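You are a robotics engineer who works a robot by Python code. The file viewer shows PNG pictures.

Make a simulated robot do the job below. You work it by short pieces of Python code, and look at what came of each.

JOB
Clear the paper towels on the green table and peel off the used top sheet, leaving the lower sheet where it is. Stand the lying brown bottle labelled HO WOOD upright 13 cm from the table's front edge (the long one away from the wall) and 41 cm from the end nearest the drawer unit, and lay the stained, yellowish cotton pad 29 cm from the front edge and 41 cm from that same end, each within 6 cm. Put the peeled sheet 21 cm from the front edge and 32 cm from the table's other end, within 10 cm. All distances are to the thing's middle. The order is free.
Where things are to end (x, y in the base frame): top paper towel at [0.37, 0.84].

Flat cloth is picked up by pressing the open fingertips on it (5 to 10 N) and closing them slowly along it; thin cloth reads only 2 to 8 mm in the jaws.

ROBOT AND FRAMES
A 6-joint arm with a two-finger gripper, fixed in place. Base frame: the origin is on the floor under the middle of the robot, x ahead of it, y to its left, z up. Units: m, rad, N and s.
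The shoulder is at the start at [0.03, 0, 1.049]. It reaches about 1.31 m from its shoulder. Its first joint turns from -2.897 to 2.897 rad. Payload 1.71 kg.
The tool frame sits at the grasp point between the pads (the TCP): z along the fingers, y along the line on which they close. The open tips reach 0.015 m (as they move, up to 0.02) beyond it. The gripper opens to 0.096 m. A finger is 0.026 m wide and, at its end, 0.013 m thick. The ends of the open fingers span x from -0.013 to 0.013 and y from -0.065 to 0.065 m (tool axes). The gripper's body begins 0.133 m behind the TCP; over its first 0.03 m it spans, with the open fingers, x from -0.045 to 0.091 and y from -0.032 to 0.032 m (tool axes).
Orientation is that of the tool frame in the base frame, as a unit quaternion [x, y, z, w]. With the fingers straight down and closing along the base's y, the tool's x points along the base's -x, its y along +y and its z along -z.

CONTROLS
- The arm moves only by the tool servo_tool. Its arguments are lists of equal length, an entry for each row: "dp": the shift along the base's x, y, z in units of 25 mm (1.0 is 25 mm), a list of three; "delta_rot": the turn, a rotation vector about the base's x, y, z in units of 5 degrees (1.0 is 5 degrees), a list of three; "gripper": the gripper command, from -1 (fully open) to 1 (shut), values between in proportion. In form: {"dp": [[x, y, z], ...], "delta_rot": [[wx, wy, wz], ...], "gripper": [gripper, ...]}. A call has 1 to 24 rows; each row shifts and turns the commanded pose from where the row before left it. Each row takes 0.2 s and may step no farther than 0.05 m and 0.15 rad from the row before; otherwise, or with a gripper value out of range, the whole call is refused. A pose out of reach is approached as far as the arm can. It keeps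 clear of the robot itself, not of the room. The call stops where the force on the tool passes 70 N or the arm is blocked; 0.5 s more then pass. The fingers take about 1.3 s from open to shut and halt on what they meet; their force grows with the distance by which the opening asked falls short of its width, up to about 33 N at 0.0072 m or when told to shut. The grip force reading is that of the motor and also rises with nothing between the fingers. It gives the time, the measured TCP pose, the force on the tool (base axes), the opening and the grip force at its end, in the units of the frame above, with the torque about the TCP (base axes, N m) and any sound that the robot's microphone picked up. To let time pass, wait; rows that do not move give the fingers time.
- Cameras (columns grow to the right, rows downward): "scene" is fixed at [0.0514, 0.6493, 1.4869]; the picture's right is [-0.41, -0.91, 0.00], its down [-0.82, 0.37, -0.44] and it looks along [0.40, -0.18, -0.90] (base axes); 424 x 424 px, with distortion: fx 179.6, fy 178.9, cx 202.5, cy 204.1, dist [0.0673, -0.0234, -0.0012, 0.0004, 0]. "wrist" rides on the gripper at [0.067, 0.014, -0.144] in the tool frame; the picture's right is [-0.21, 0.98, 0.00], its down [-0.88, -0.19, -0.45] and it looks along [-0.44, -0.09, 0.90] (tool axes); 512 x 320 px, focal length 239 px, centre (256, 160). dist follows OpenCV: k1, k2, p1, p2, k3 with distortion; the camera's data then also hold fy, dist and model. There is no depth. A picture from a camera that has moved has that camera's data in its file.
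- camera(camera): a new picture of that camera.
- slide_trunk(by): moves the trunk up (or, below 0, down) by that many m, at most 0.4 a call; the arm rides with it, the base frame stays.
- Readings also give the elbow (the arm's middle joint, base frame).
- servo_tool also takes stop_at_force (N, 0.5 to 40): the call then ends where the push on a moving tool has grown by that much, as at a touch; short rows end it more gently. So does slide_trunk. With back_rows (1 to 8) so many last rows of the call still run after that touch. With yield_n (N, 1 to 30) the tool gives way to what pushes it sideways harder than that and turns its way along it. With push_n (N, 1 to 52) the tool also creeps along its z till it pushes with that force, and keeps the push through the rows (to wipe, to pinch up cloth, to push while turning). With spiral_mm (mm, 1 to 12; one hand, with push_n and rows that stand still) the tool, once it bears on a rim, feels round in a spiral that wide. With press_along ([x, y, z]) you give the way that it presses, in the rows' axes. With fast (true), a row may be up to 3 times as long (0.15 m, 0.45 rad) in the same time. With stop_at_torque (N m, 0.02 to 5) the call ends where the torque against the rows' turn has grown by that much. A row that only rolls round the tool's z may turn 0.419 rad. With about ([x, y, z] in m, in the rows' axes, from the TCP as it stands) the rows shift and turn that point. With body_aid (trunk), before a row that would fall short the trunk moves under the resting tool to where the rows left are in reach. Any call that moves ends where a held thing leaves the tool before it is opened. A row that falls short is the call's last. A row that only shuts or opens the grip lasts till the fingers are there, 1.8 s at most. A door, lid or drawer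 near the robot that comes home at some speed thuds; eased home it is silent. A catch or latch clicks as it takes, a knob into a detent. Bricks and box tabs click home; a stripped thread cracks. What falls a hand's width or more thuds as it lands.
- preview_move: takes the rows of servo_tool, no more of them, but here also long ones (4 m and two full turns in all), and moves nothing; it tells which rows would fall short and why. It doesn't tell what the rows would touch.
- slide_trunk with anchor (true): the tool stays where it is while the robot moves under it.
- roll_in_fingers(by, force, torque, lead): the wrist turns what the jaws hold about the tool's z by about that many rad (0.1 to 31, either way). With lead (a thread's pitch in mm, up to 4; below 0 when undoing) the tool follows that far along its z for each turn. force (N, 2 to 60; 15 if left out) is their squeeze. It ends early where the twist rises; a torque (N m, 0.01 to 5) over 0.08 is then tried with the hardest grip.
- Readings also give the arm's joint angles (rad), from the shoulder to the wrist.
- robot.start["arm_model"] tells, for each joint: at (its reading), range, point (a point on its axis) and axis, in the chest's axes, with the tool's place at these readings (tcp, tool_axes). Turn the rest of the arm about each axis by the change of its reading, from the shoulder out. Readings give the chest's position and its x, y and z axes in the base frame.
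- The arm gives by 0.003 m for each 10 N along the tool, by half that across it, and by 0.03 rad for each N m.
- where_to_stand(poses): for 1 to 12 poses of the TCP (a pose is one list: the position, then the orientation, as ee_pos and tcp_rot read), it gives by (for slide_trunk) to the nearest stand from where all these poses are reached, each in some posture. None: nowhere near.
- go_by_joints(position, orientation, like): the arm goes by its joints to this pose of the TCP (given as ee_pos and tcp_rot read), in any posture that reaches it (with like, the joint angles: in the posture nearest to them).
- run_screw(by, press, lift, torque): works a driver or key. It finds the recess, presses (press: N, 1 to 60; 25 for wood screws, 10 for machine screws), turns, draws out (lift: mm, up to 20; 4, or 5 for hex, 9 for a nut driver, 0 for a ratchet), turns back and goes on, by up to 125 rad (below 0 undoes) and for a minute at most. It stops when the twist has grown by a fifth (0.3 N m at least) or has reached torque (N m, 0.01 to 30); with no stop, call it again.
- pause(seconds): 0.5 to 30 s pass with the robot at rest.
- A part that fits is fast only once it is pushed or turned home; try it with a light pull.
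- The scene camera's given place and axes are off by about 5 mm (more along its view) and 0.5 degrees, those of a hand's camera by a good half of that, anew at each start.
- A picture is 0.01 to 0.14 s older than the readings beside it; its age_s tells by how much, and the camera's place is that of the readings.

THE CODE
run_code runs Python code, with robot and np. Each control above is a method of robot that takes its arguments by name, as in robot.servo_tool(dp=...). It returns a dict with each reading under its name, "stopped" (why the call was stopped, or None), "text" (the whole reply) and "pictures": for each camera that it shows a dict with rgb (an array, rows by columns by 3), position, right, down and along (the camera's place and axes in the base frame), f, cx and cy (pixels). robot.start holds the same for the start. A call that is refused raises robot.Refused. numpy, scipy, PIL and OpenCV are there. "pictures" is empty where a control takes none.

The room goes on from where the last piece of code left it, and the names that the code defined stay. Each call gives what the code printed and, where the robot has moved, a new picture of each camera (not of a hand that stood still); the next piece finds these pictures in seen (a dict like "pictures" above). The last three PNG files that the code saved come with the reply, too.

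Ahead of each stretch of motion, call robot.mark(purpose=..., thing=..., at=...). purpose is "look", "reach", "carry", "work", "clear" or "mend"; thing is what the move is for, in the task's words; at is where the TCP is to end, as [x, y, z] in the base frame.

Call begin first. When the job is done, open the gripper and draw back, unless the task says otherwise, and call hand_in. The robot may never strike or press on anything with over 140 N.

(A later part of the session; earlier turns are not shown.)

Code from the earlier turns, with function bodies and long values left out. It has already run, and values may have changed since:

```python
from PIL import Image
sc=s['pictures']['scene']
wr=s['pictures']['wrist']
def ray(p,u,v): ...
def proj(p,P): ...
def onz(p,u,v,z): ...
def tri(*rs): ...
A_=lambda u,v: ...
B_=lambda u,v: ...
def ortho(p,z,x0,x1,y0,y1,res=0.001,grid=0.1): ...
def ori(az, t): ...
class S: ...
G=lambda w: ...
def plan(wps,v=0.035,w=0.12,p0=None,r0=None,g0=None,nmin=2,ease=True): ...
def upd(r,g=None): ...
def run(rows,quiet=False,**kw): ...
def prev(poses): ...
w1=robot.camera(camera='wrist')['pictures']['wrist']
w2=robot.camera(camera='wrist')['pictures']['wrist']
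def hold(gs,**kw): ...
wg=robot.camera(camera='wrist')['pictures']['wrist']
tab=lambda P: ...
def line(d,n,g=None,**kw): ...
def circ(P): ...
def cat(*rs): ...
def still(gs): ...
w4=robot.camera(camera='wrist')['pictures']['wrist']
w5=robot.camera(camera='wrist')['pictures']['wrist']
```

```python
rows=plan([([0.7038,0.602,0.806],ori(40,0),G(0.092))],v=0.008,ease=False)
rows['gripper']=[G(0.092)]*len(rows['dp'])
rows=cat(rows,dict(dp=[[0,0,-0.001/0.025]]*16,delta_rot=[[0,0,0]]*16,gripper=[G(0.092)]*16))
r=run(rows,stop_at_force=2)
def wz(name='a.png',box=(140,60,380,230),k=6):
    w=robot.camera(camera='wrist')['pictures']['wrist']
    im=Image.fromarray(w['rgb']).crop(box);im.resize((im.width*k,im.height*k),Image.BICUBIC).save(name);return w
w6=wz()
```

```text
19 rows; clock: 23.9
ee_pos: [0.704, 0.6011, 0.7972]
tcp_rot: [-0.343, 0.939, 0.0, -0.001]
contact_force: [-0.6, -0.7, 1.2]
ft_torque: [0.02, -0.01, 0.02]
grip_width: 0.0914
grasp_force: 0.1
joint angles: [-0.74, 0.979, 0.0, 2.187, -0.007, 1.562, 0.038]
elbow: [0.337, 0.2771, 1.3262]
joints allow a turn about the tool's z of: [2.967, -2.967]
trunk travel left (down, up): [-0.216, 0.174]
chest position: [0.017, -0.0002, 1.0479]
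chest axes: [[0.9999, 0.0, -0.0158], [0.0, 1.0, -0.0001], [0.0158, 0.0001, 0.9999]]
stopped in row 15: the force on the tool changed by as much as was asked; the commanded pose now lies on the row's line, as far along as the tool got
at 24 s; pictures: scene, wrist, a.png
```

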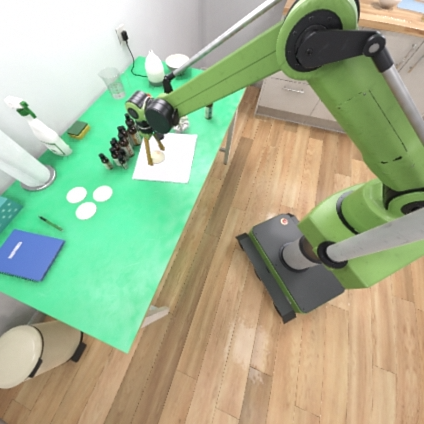

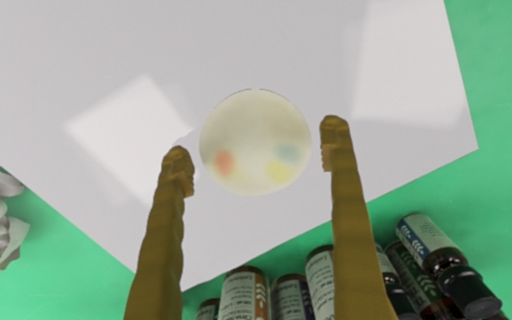

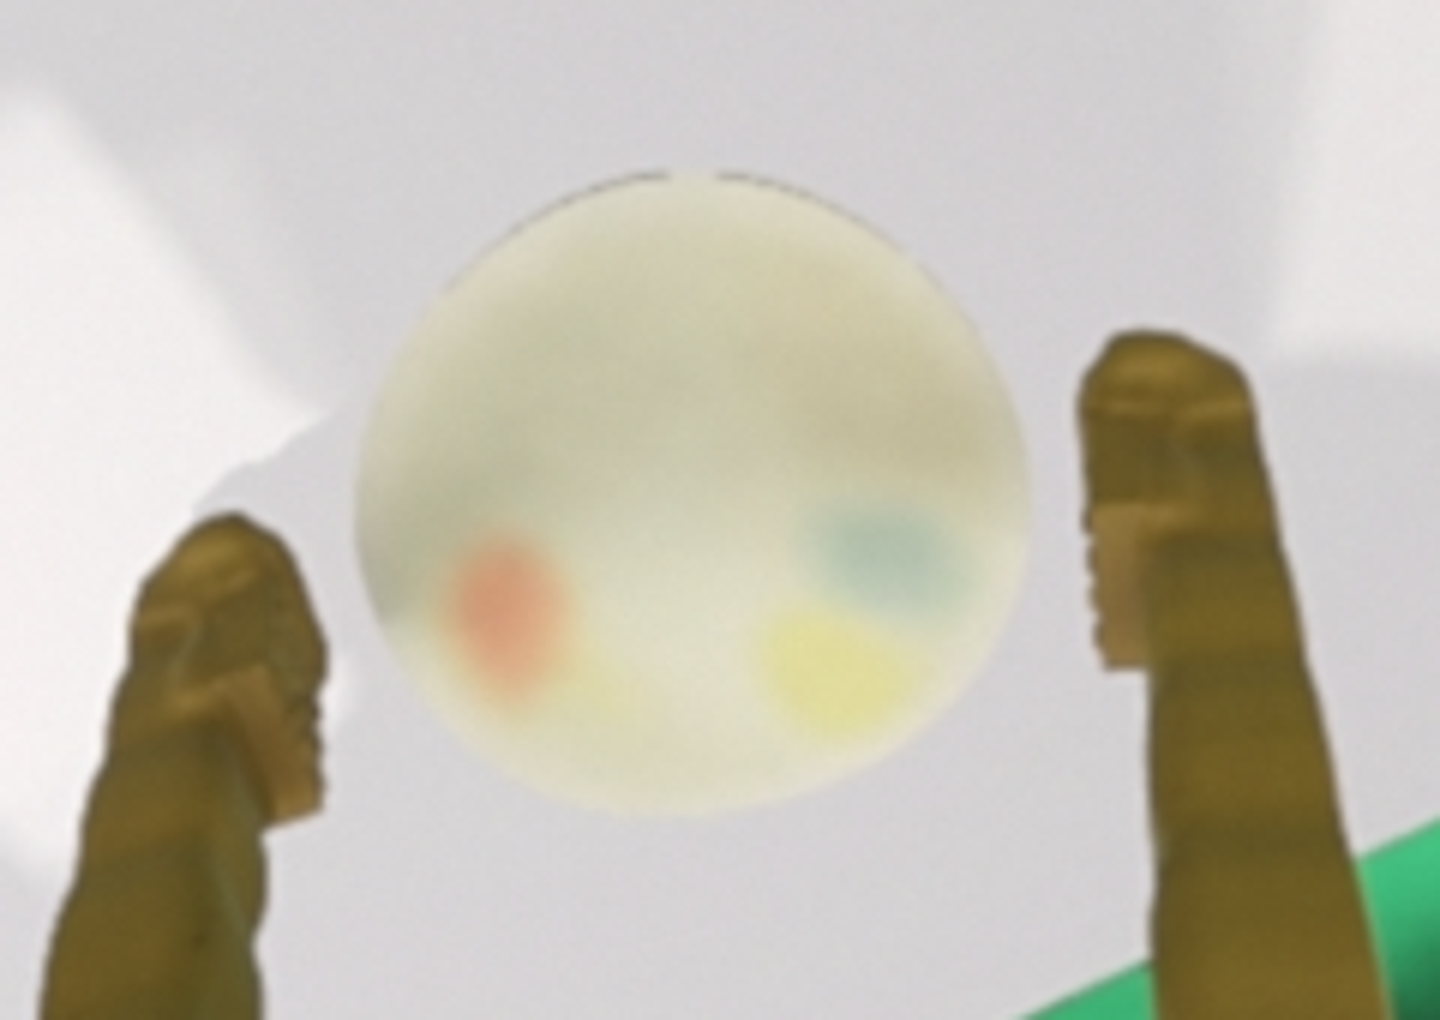

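```python
gs=[G(x) for x in (0.087,0.083,0.079,0.075,0.071,0.071,0.071)]
r=run(dict(dp=[[0,0,0.00015/0.025]]*5+[[0,0,0]]*2,delta_rot=[[0,0,0]]*7,gripper=gs))
w7=wz()
```

```text
7 rows; clock: 26.5
ee_pos: [0.7044, 0.6014, 0.7989]
tcp_rot: [-0.345, 0.939, 0.0, 0.0]
contact_force: [1.1, -0.2, 3.3]
mean force: [0.1, -0.07, 3.4]
ft_torque: [0.01, -0.02, 0.02]
grip_width: 0.0707
grasp_force: 1.0
joint angles: [-0.74, 0.979, 0.0, 2.183, -0.01, 1.559, 0.038]
elbow: [0.337, 0.2771, 1.3262]
joints allow a turn about the tool's z of: [2.967, -2.967]
trunk travel left (down, up): [-0.216, 0.174]
chest position: [0.0169, -0.0003, 1.048]
chest axes: [[0.9999, 0.0, -0.0156], [0.0, 1.0, 0.0], [0.0156, 0.0, 0.9999]]
at 27 s; pictures: scene, wrist, a.png
```

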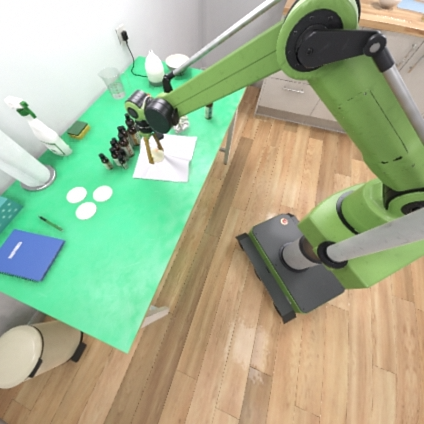

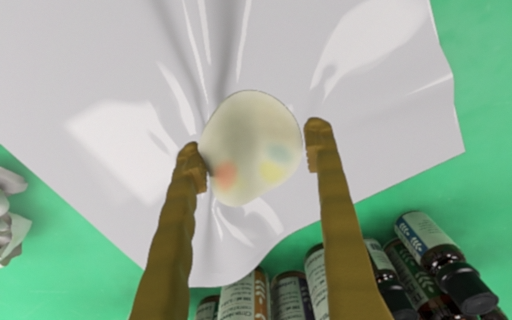

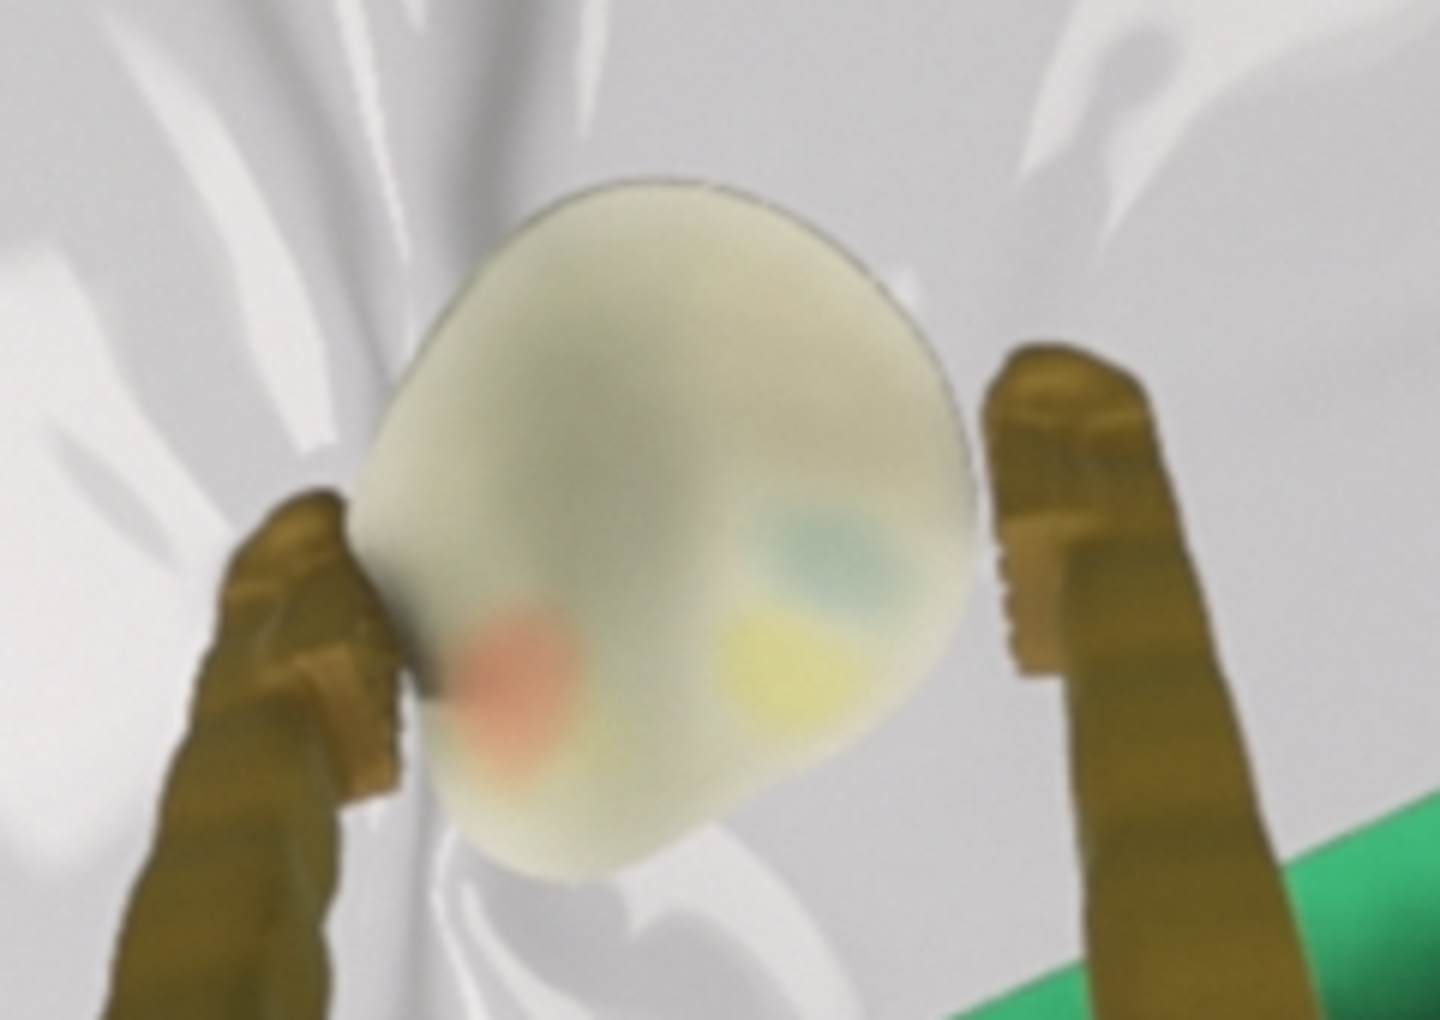

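```python
def avg(cam,n=6):
    ps=[robot.camera(camera=cam)['pictures'][cam] for _ in range(n)]
    p=dict(ps[-1]);p['rgb']=np.mean([q['rgb'] for q in ps],0).round().astype(np.uint8);return p
w7=avg('wrist',3);s7=avg('scene',3)
Image.fromarray(w7['rgb']).resize((1536,960),Image.BICUBIC).save('a.png')
Image.fromarray(np.hstack([s7['rgb'][120:195,125:205],sc['rgb'][120:195,125:205]])).resize((1600,750),Image.BICUBIC).save('b.png')
Image.fromarray(np.hstack([ortho(p,0.781,0.55,0.93,0.40,0.78,0.0005,0.05) for p in (w6,w7)])).save('c.png')
```

```text
at 27 s; pictures: a.png, b.png, c.png
```

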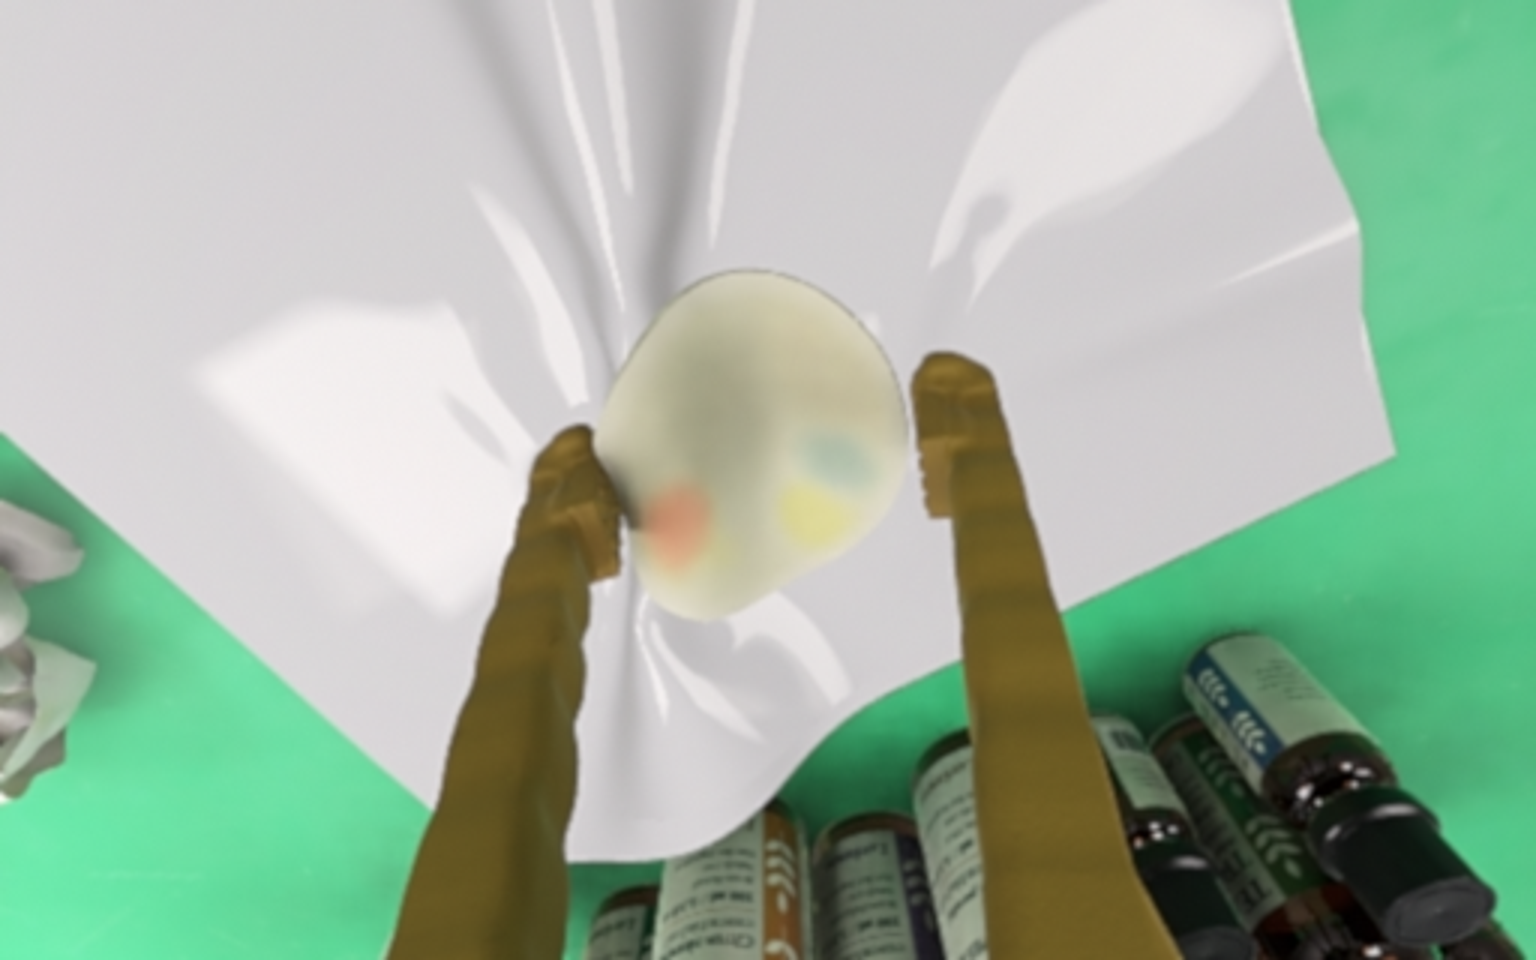

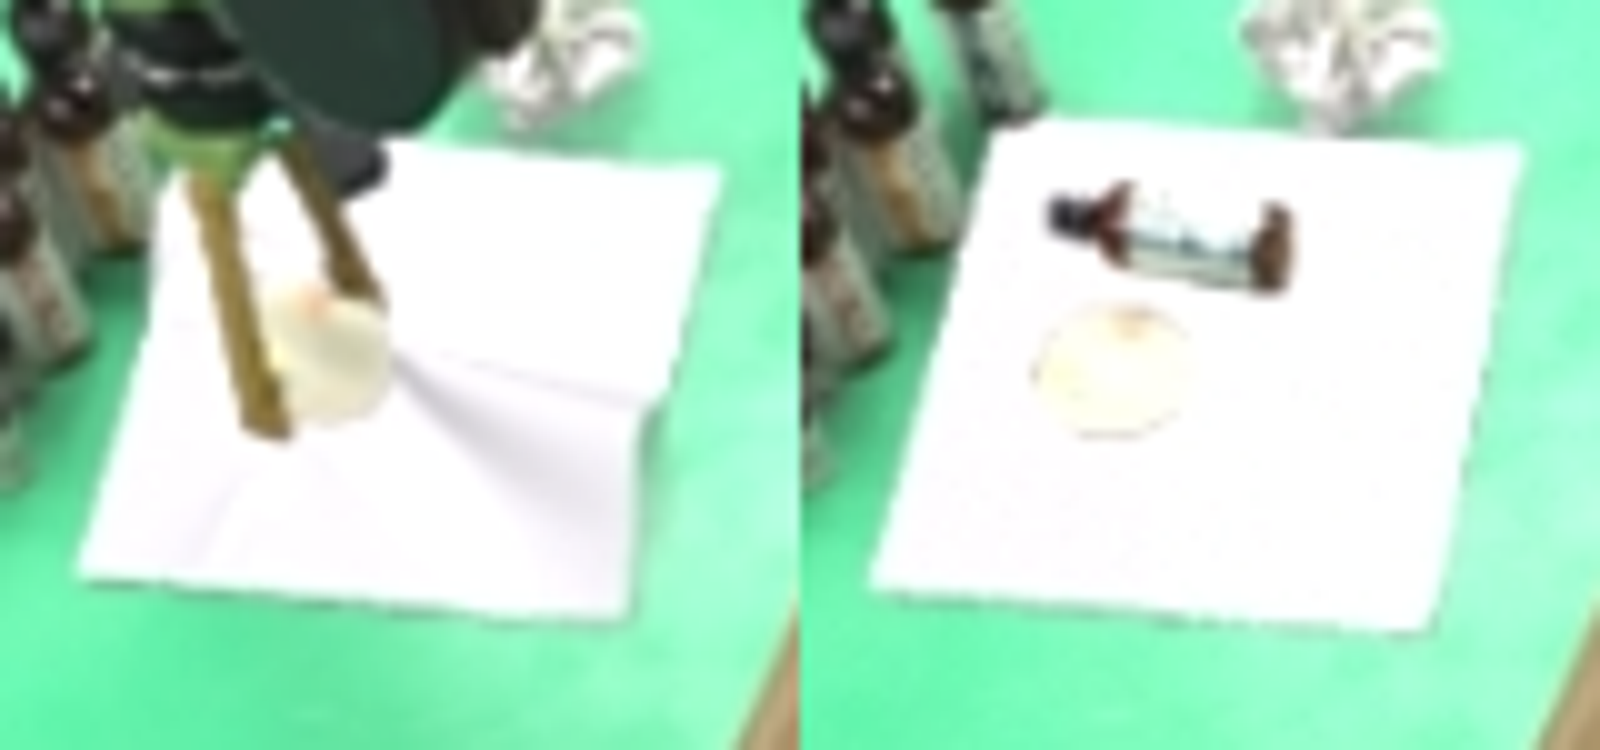

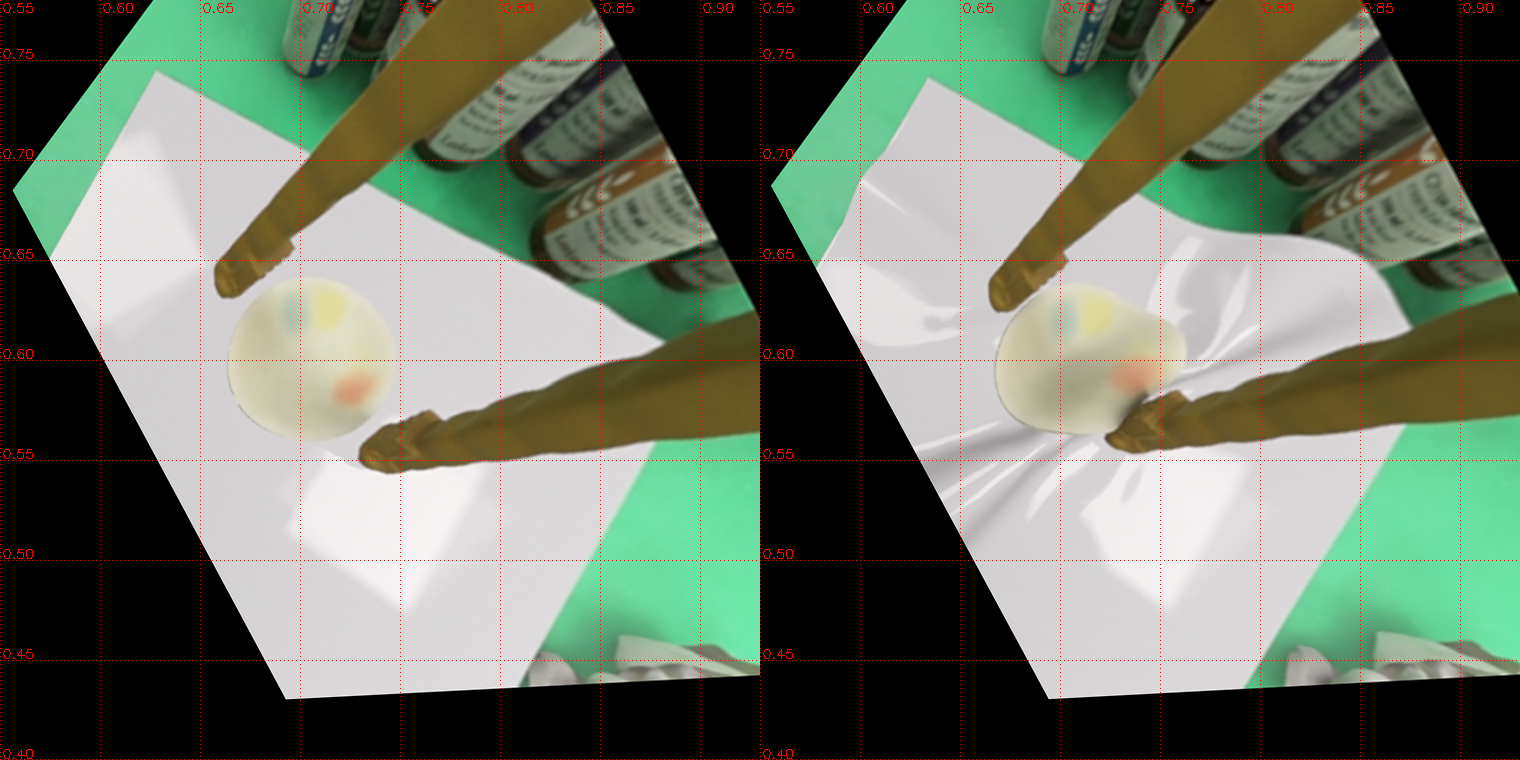

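```python
def zrows(dzs,ws): return dict(dp=[[0,0,x/0.025] for x in dzs],delta_rot=[[0,0,0]]*len(dzs),gripper=[G(x) for x in ws])
robot.mark(purpose="mend",thing="top paper towel (smooth the ridge under the pad)",at=[0.704,0.6015,0.809])
r=run(zrows([-0.0002]*4+[0,0.005,0.005,0.001,0,0],[0.076,0.081,0.086,0.091,0.091,0.091,0.085,0.06,0.045,0.045]),quiet=True)
robot.mark(purpose="reach",thing="stained, yellowish cotton pad",at=[0.704,0.6015,0.802])
r=run(zrows([-0.001]*14,[0.045]*14),stop_at_force=2.5)
w8=wz()
```

```text
14 rows; clock: 31.8
ee_pos: [0.7046, 0.6004, 0.8027]
tcp_rot: [-0.344, 0.939, 0.003, 0.001]
contact_force: [-0.4, 0.2, 1.4]
ft_torque: [0.03, -0.02, 0.02]
grip_width: 0.0444
grasp_force: 0.2
joint angles: [-0.74, 0.97, 0.0, 2.182, -0.005, 1.557, 0.037]
elbow: [0.336, 0.2772, 1.3283]
joints allow a turn about the tool's z of: [2.967, -2.967]
trunk travel left (down, up): [-0.216, 0.174]
chest position: [0.017, -0.0003, 1.0479]
chest axes: [[0.9999, 0.0, -0.0157], [0.0, 1.0, -0.0001], [0.0157, 0.0001, 0.9999]]
stopped in row 7: the force on the tool changed by as much as was asked; the commanded pose now lies on the row's line, as far along as the tool got
at 32 s; pictures: scene, wrist, a.png
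```

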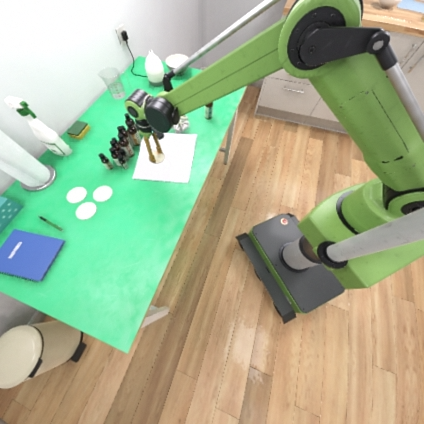

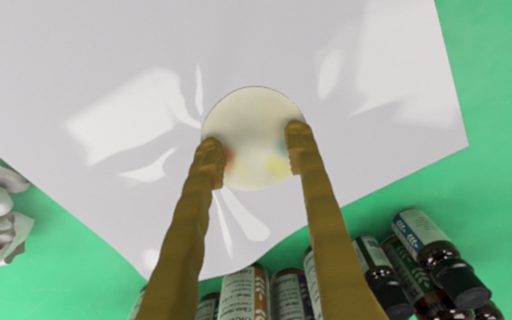

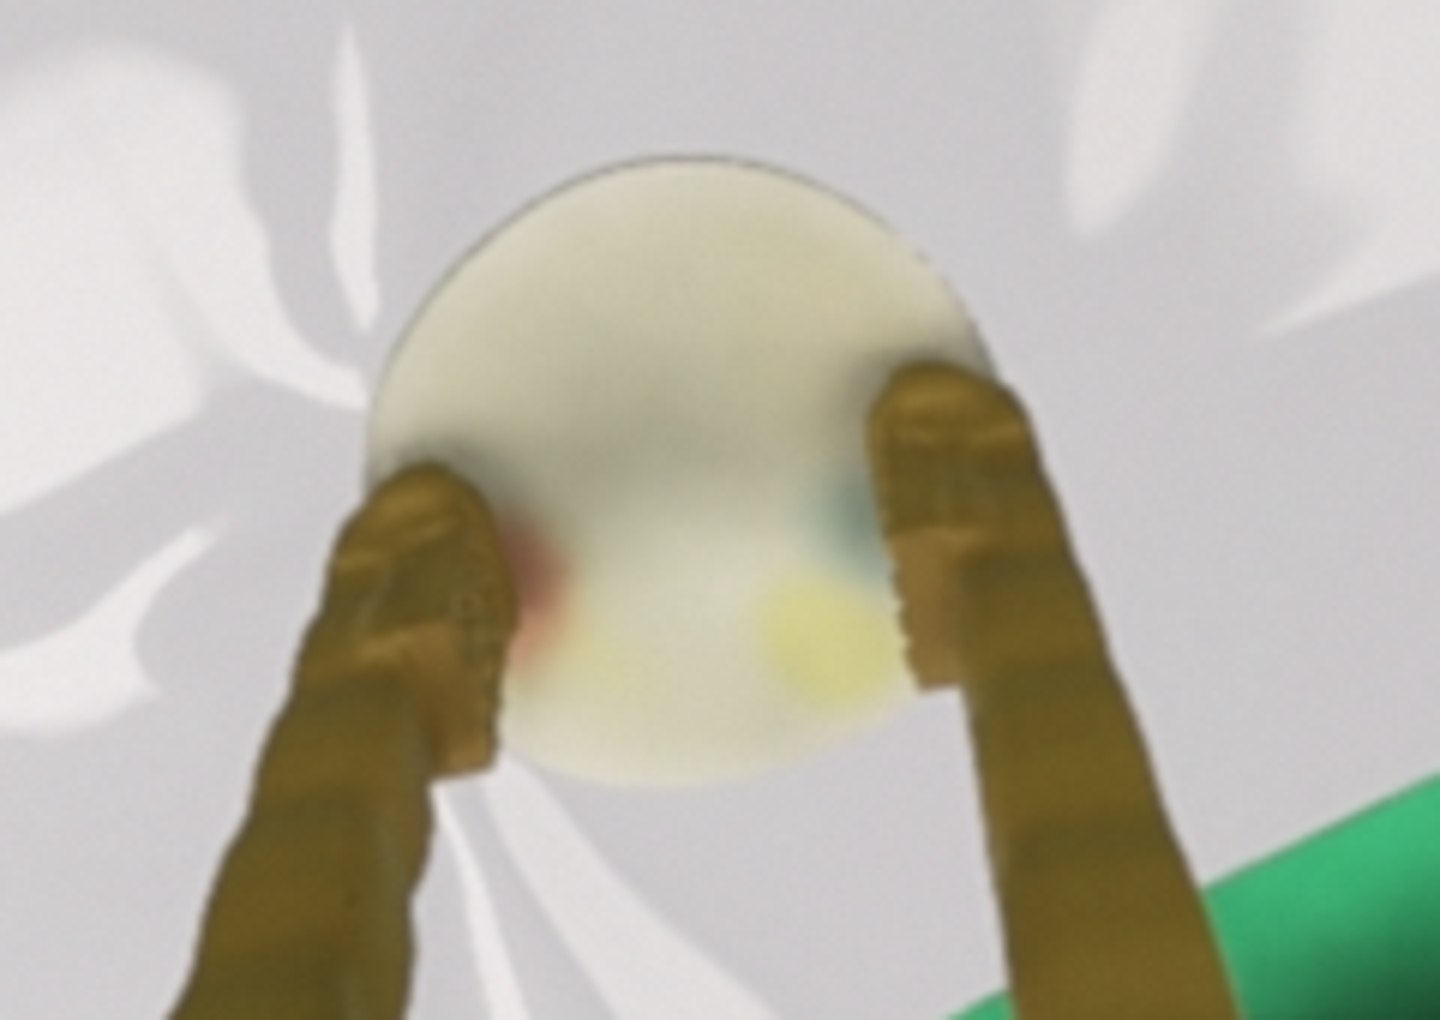

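```python
r=run(zrows([-0.0003,0,0,0,0,0],[0.045,0.041,0.037,0.033,0.030,0.030]))
w9=wz()
```

```text
6 rows; clock: 34.1
ee_pos: [0.704, 0.6013, 0.8021]
tcp_rot: [-0.344, 0.939, 0.003, -0.001]
contact_force: [-0.2, 0.1, 2.8]
mean force: [-0.01, -0.54, 2.64]
ft_torque: [0.02, -0.03, 0.02]
grip_width: 0.0288
grasp_force: 0.5
joint angles: [-0.738, 0.974, 0.0, 2.178, -0.005, 1.559, 0.037]
elbow: [0.3357, 0.2791, 1.3299]
joints allow a turn about the tool's z of: [2.967, -2.967]
trunk travel left (down, up): [-0.216, 0.174]
chest position: [0.0169, -0.0003, 1.048]
chest axes: [[0.9999, 0.0, -0.0156], [0.0, 1.0, 0.0], [0.0156, 0.0, 0.9999]]
at 34 s; pictures: scene, wrist, a.png
```

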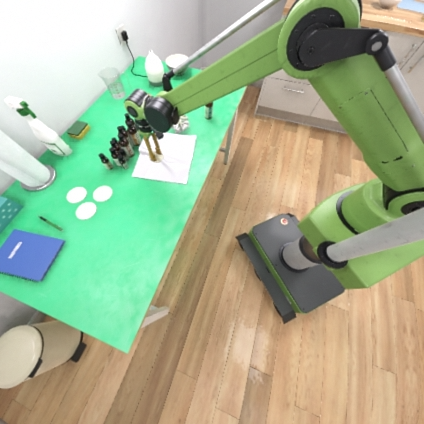

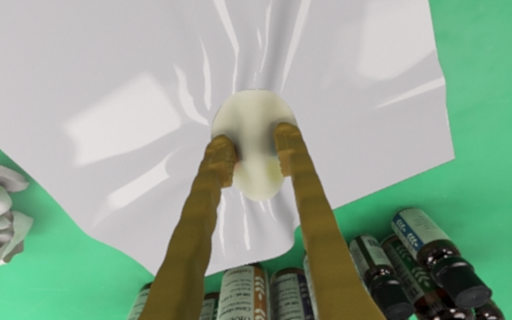

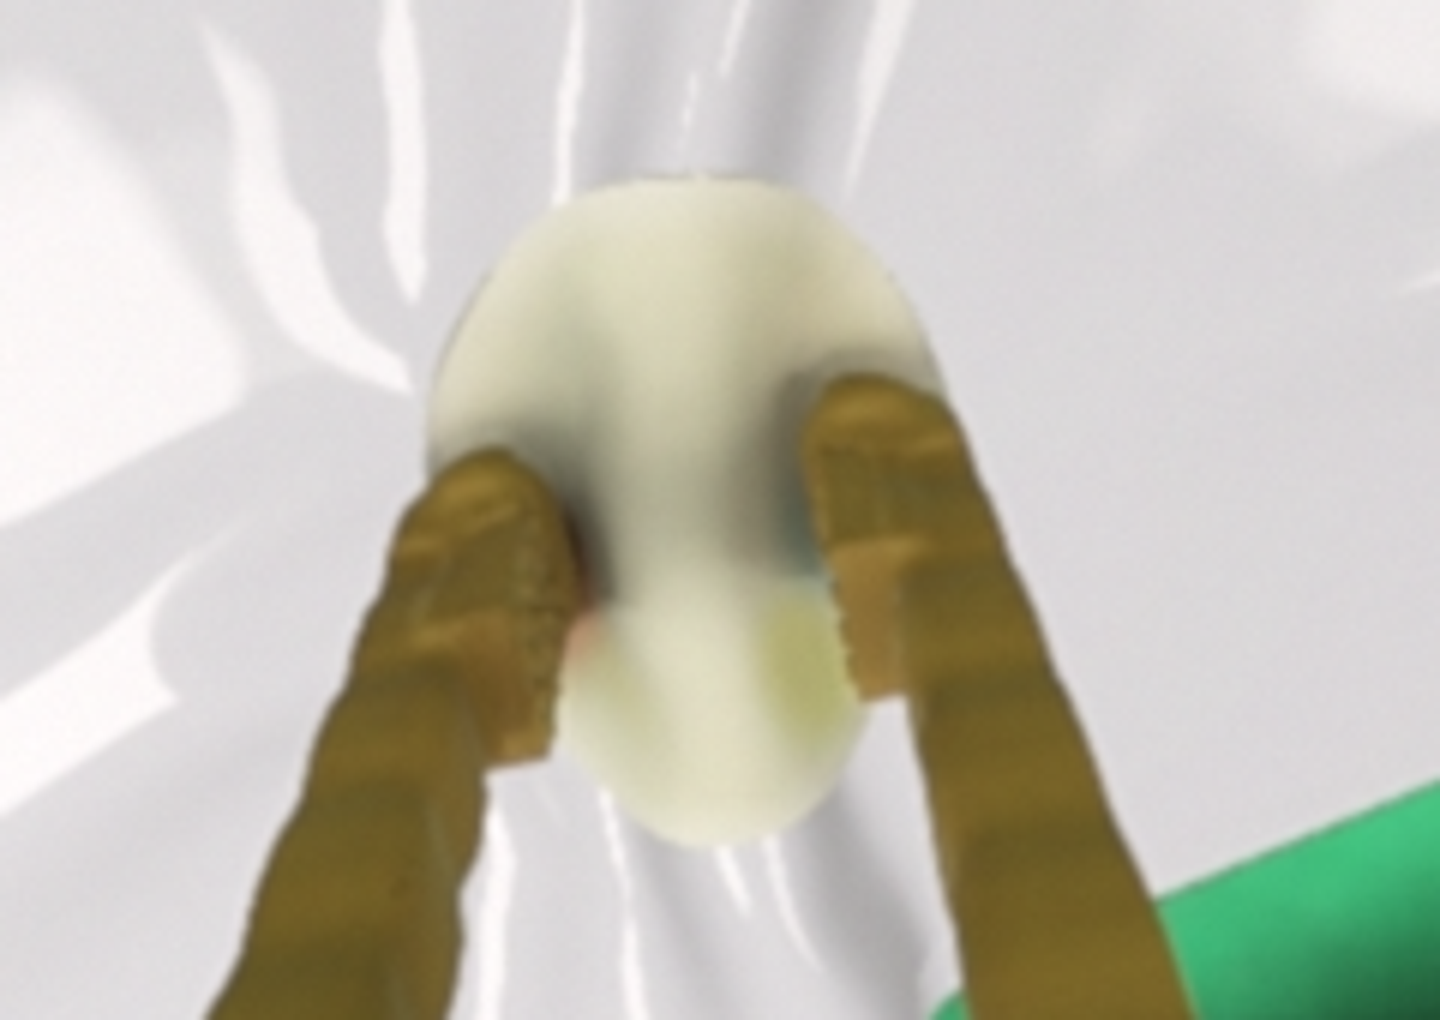

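```python
r=run(zrows([0,0,0,0,0,0.002,0.003,0.004,0.005,0.005,0.005,0.005,0.005],[0.026,0.022,0.019,0.016,0.016]+[0.016]*8))
w10=wz()
def sz(name='b.png',box=(110,100,220,200),k=10):
    w=avg('scene',3)
    im=Image.fromarray(w['rgb']).crop(box);im.resize((im.width*k,im.height*k),Image.BICUBIC).save(name);return w
s10=sz()
```

```text
13 rows; clock: 38.2
ee_pos: [0.705, 0.6018, 0.835]
tcp_rot: [-0.344, 0.939, 0.002, -0.002]
contact_force: [1.0, 0.0, -0.7]
ft_torque: [0.0, 0.03, 0.0]
grip_width: 0.0147
grasp_force: 0.1
joint angles: [-0.738, 0.935, 0.0, 2.135, -0.003, 1.56, 0.037]
elbow: [0.327, 0.2684, 1.3458]
joints allow a turn about the tool's z of: [2.967, -2.967]
trunk travel left (down, up): [-0.216, 0.174]
chest position: [0.0171, -0.0002, 1.0479]
chest axes: [[0.9999, 0.0, -0.0159], [0.0, 1.0, -0.0002], [0.0159, 0.0002, 0.9999]]
at 38 s; pictures: scene, wrist, a.png, b.png
```

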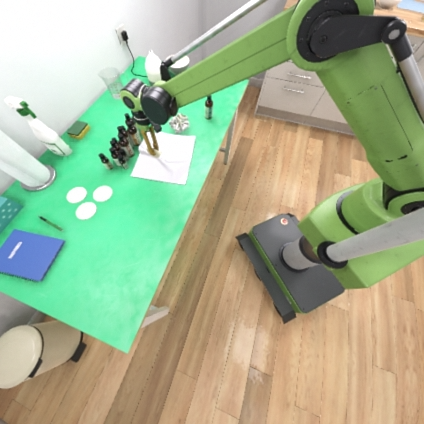

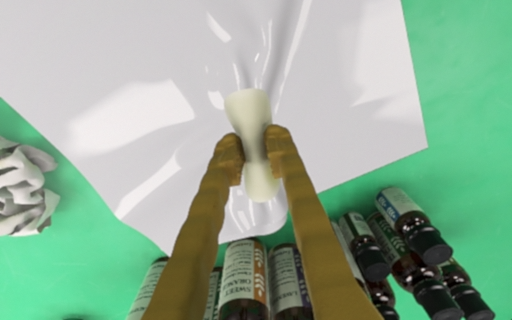

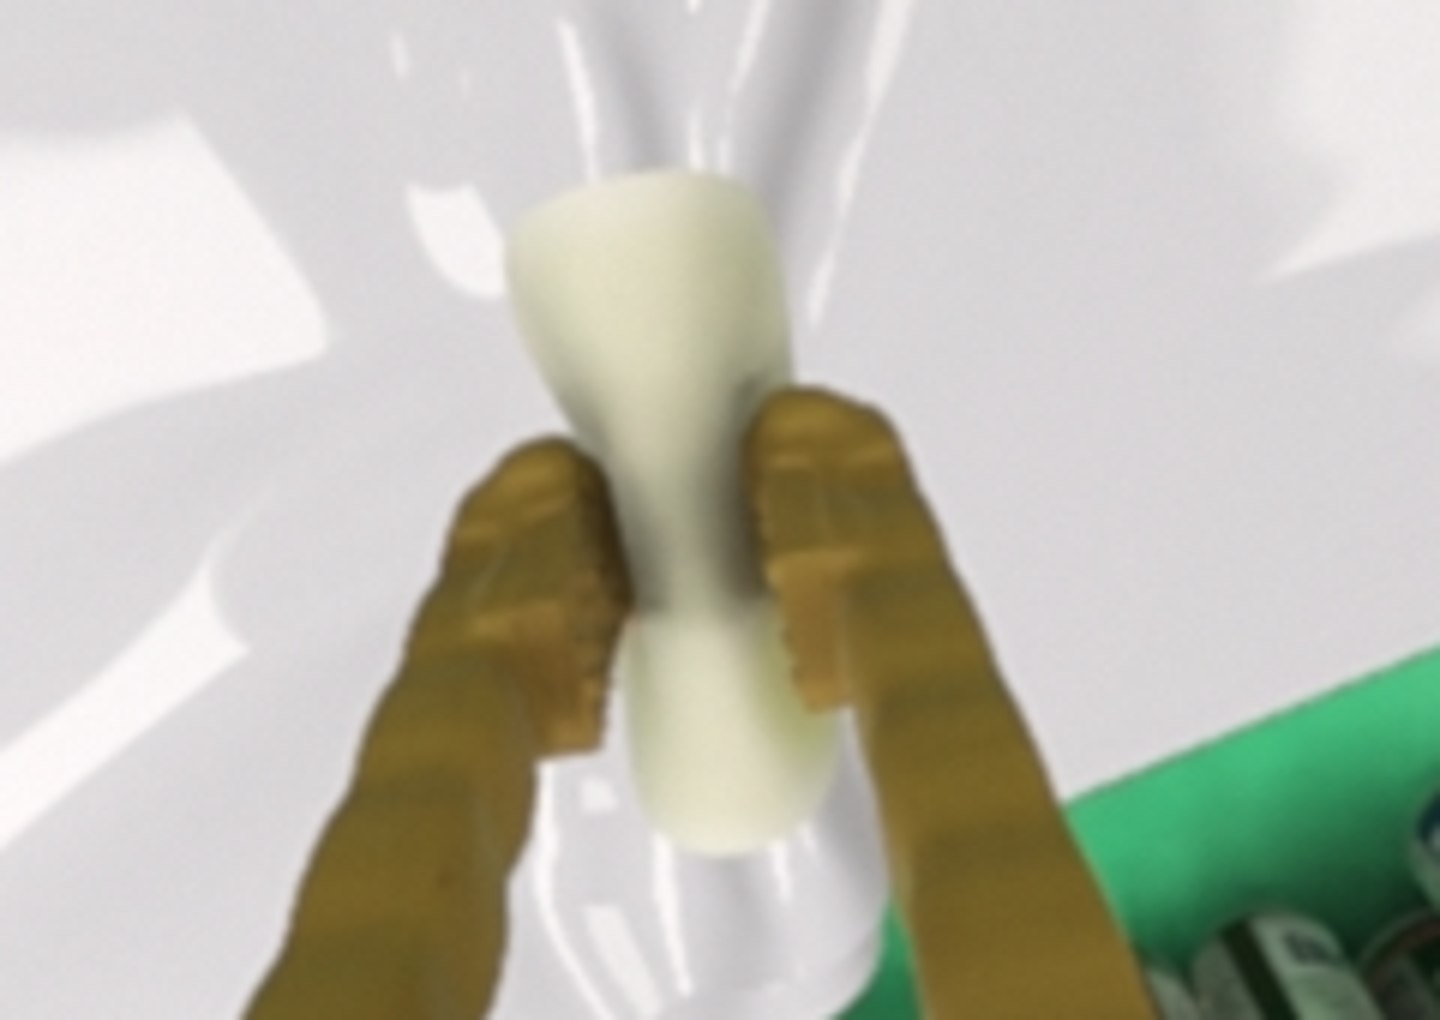

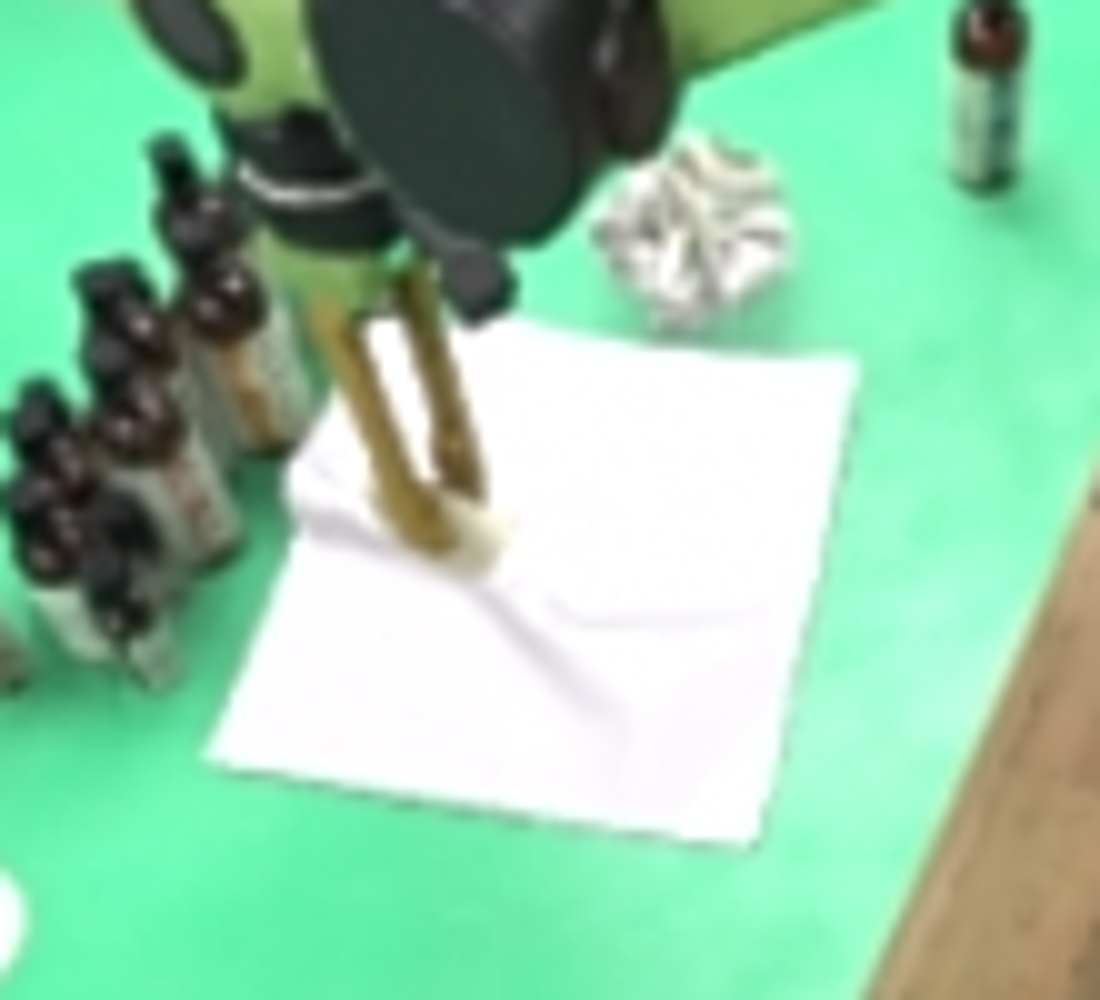

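```python
robot.mark(purpose="carry",thing="stained, yellowish cotton pad",at=[0.975,0.355,0.81])
r=run(zrows([0.004,0.006,0.008,0.006,0.004],[0.016]*5))
w11=wz();s11=sz()
```

```text
5 rows; clock: 39.5
ee_pos: [0.7051, 0.601, 0.8638]
tcp_rot: [-0.344, 0.939, 0.002, -0.002]
contact_force: [0.4, -0.3, -0.2]
ft_torque: [0.01, -0.03, 0.0]
grip_width: 0.0147
grasp_force: 0.1
joint angles: [-0.738, 0.902, 0.0, 2.094, -0.003, 1.56, 0.037]
elbow: [0.3173, 0.2649, 1.3604]
joints allow a turn about the tool's z of: [2.967, -2.967]
trunk travel left (down, up): [-0.216, 0.174]
chest position: [0.017, -0.0002, 1.048]
chest axes: [[0.9999, 0.0, -0.0158], [0.0, 1.0, -0.0001], [0.0158, 0.0001, 0.9999]]
at 40 s; pictures: scene, wrist, a.png, b.png
```

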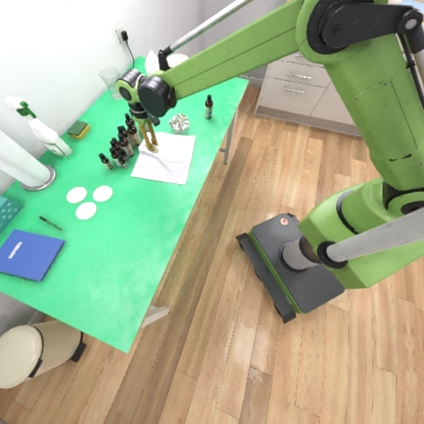

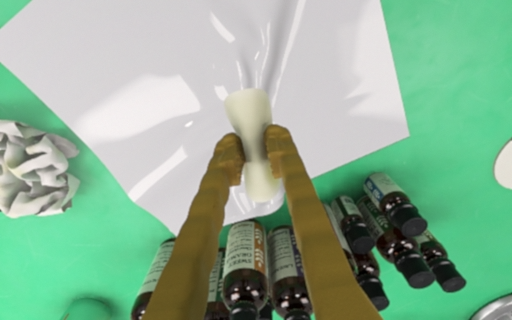

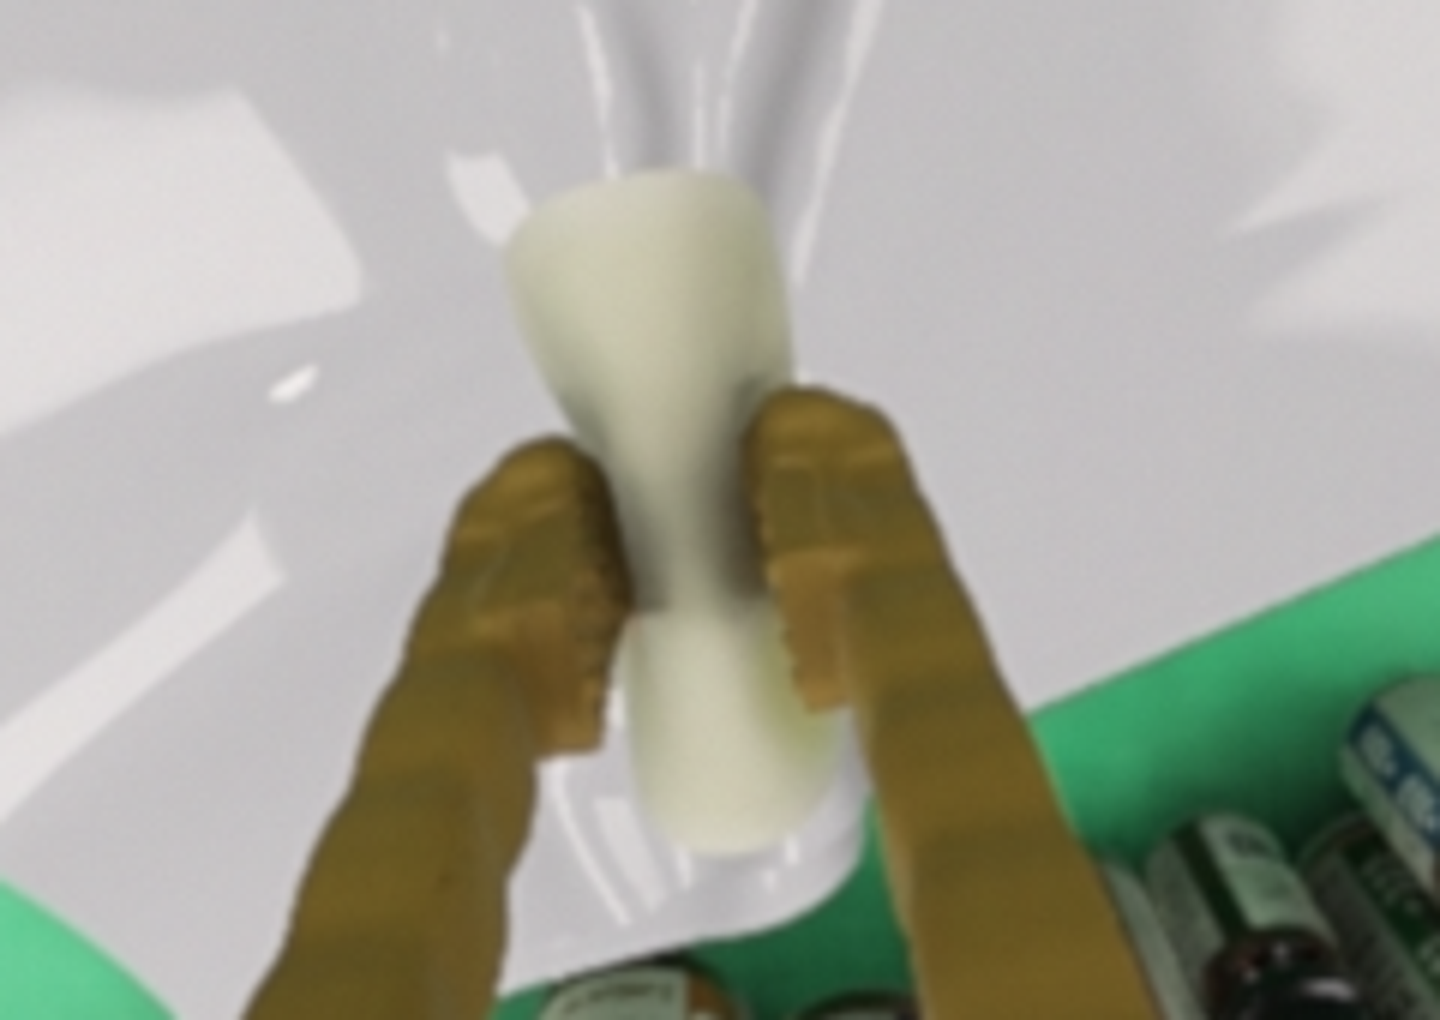

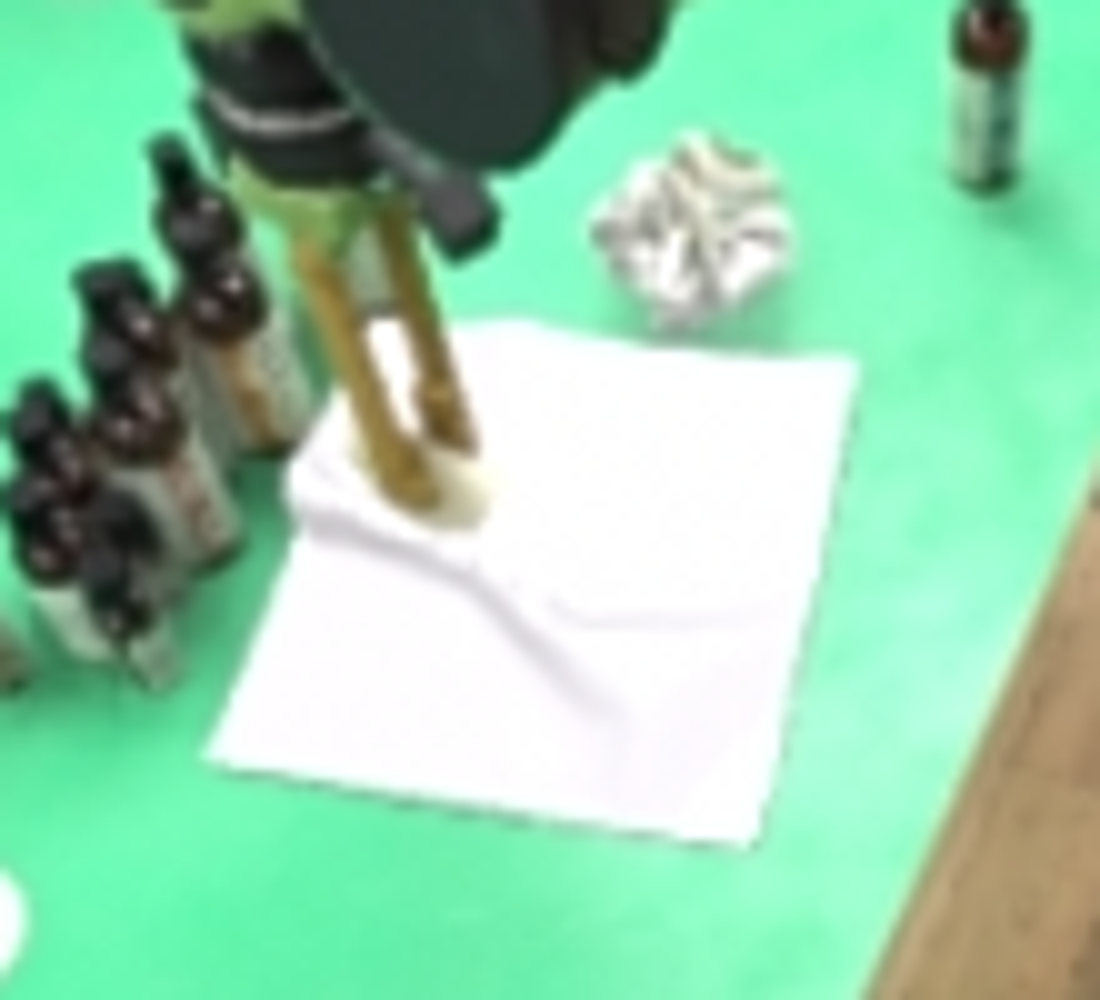

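```python
print(tab([0.982,0.352]))
rows=plan([([0.79,0.51,0.895],ori(35,3),None),([0.945,0.38,0.885],ori(26,8),None),([0.982,0.352,0.825],ori(24,8),None)],v=0.03,g0=G(0.009))
print(robot.preview_move(**rows)['text'])
r=run(rows)
w12=wz(box=(0,0,512,320),k=3);s12=sz(box=(120,85,230,195))
```

```text
{'front': 0.287, 'drawer_end': 0.396, 'other_end': 1.096}
every row is in reach
16 rows; clock: 43.1
ee_pos: [0.9789, 0.3512, 0.8243]
tcp_rot: [-0.206, 0.976, 0.017, 0.07]
contact_force: [-0.1, 0.8, -0.5]
ft_torque: [-0.02, 0.01, 0.01]
grip_width: 0.0079
grasp_force: 0.1
joint angles: [-0.356, 1.086, 0.0, 2.0, 0.007, 1.412, -0.061]
elbow: [0.4441, 0.1552, 1.2816]
joints allow a turn about the tool's z of: [2.967, -2.793]
trunk travel left (down, up): [-0.216, 0.174]
chest position: [0.0172, -0.0002, 1.048]
chest axes: [[0.9999, 0.0, -0.016], [0.0, 1.0, -0.0002], [0.016, 0.0002, 0.9999]]
at 43 s; pictures: scene, wrist, a.png, b.png
```

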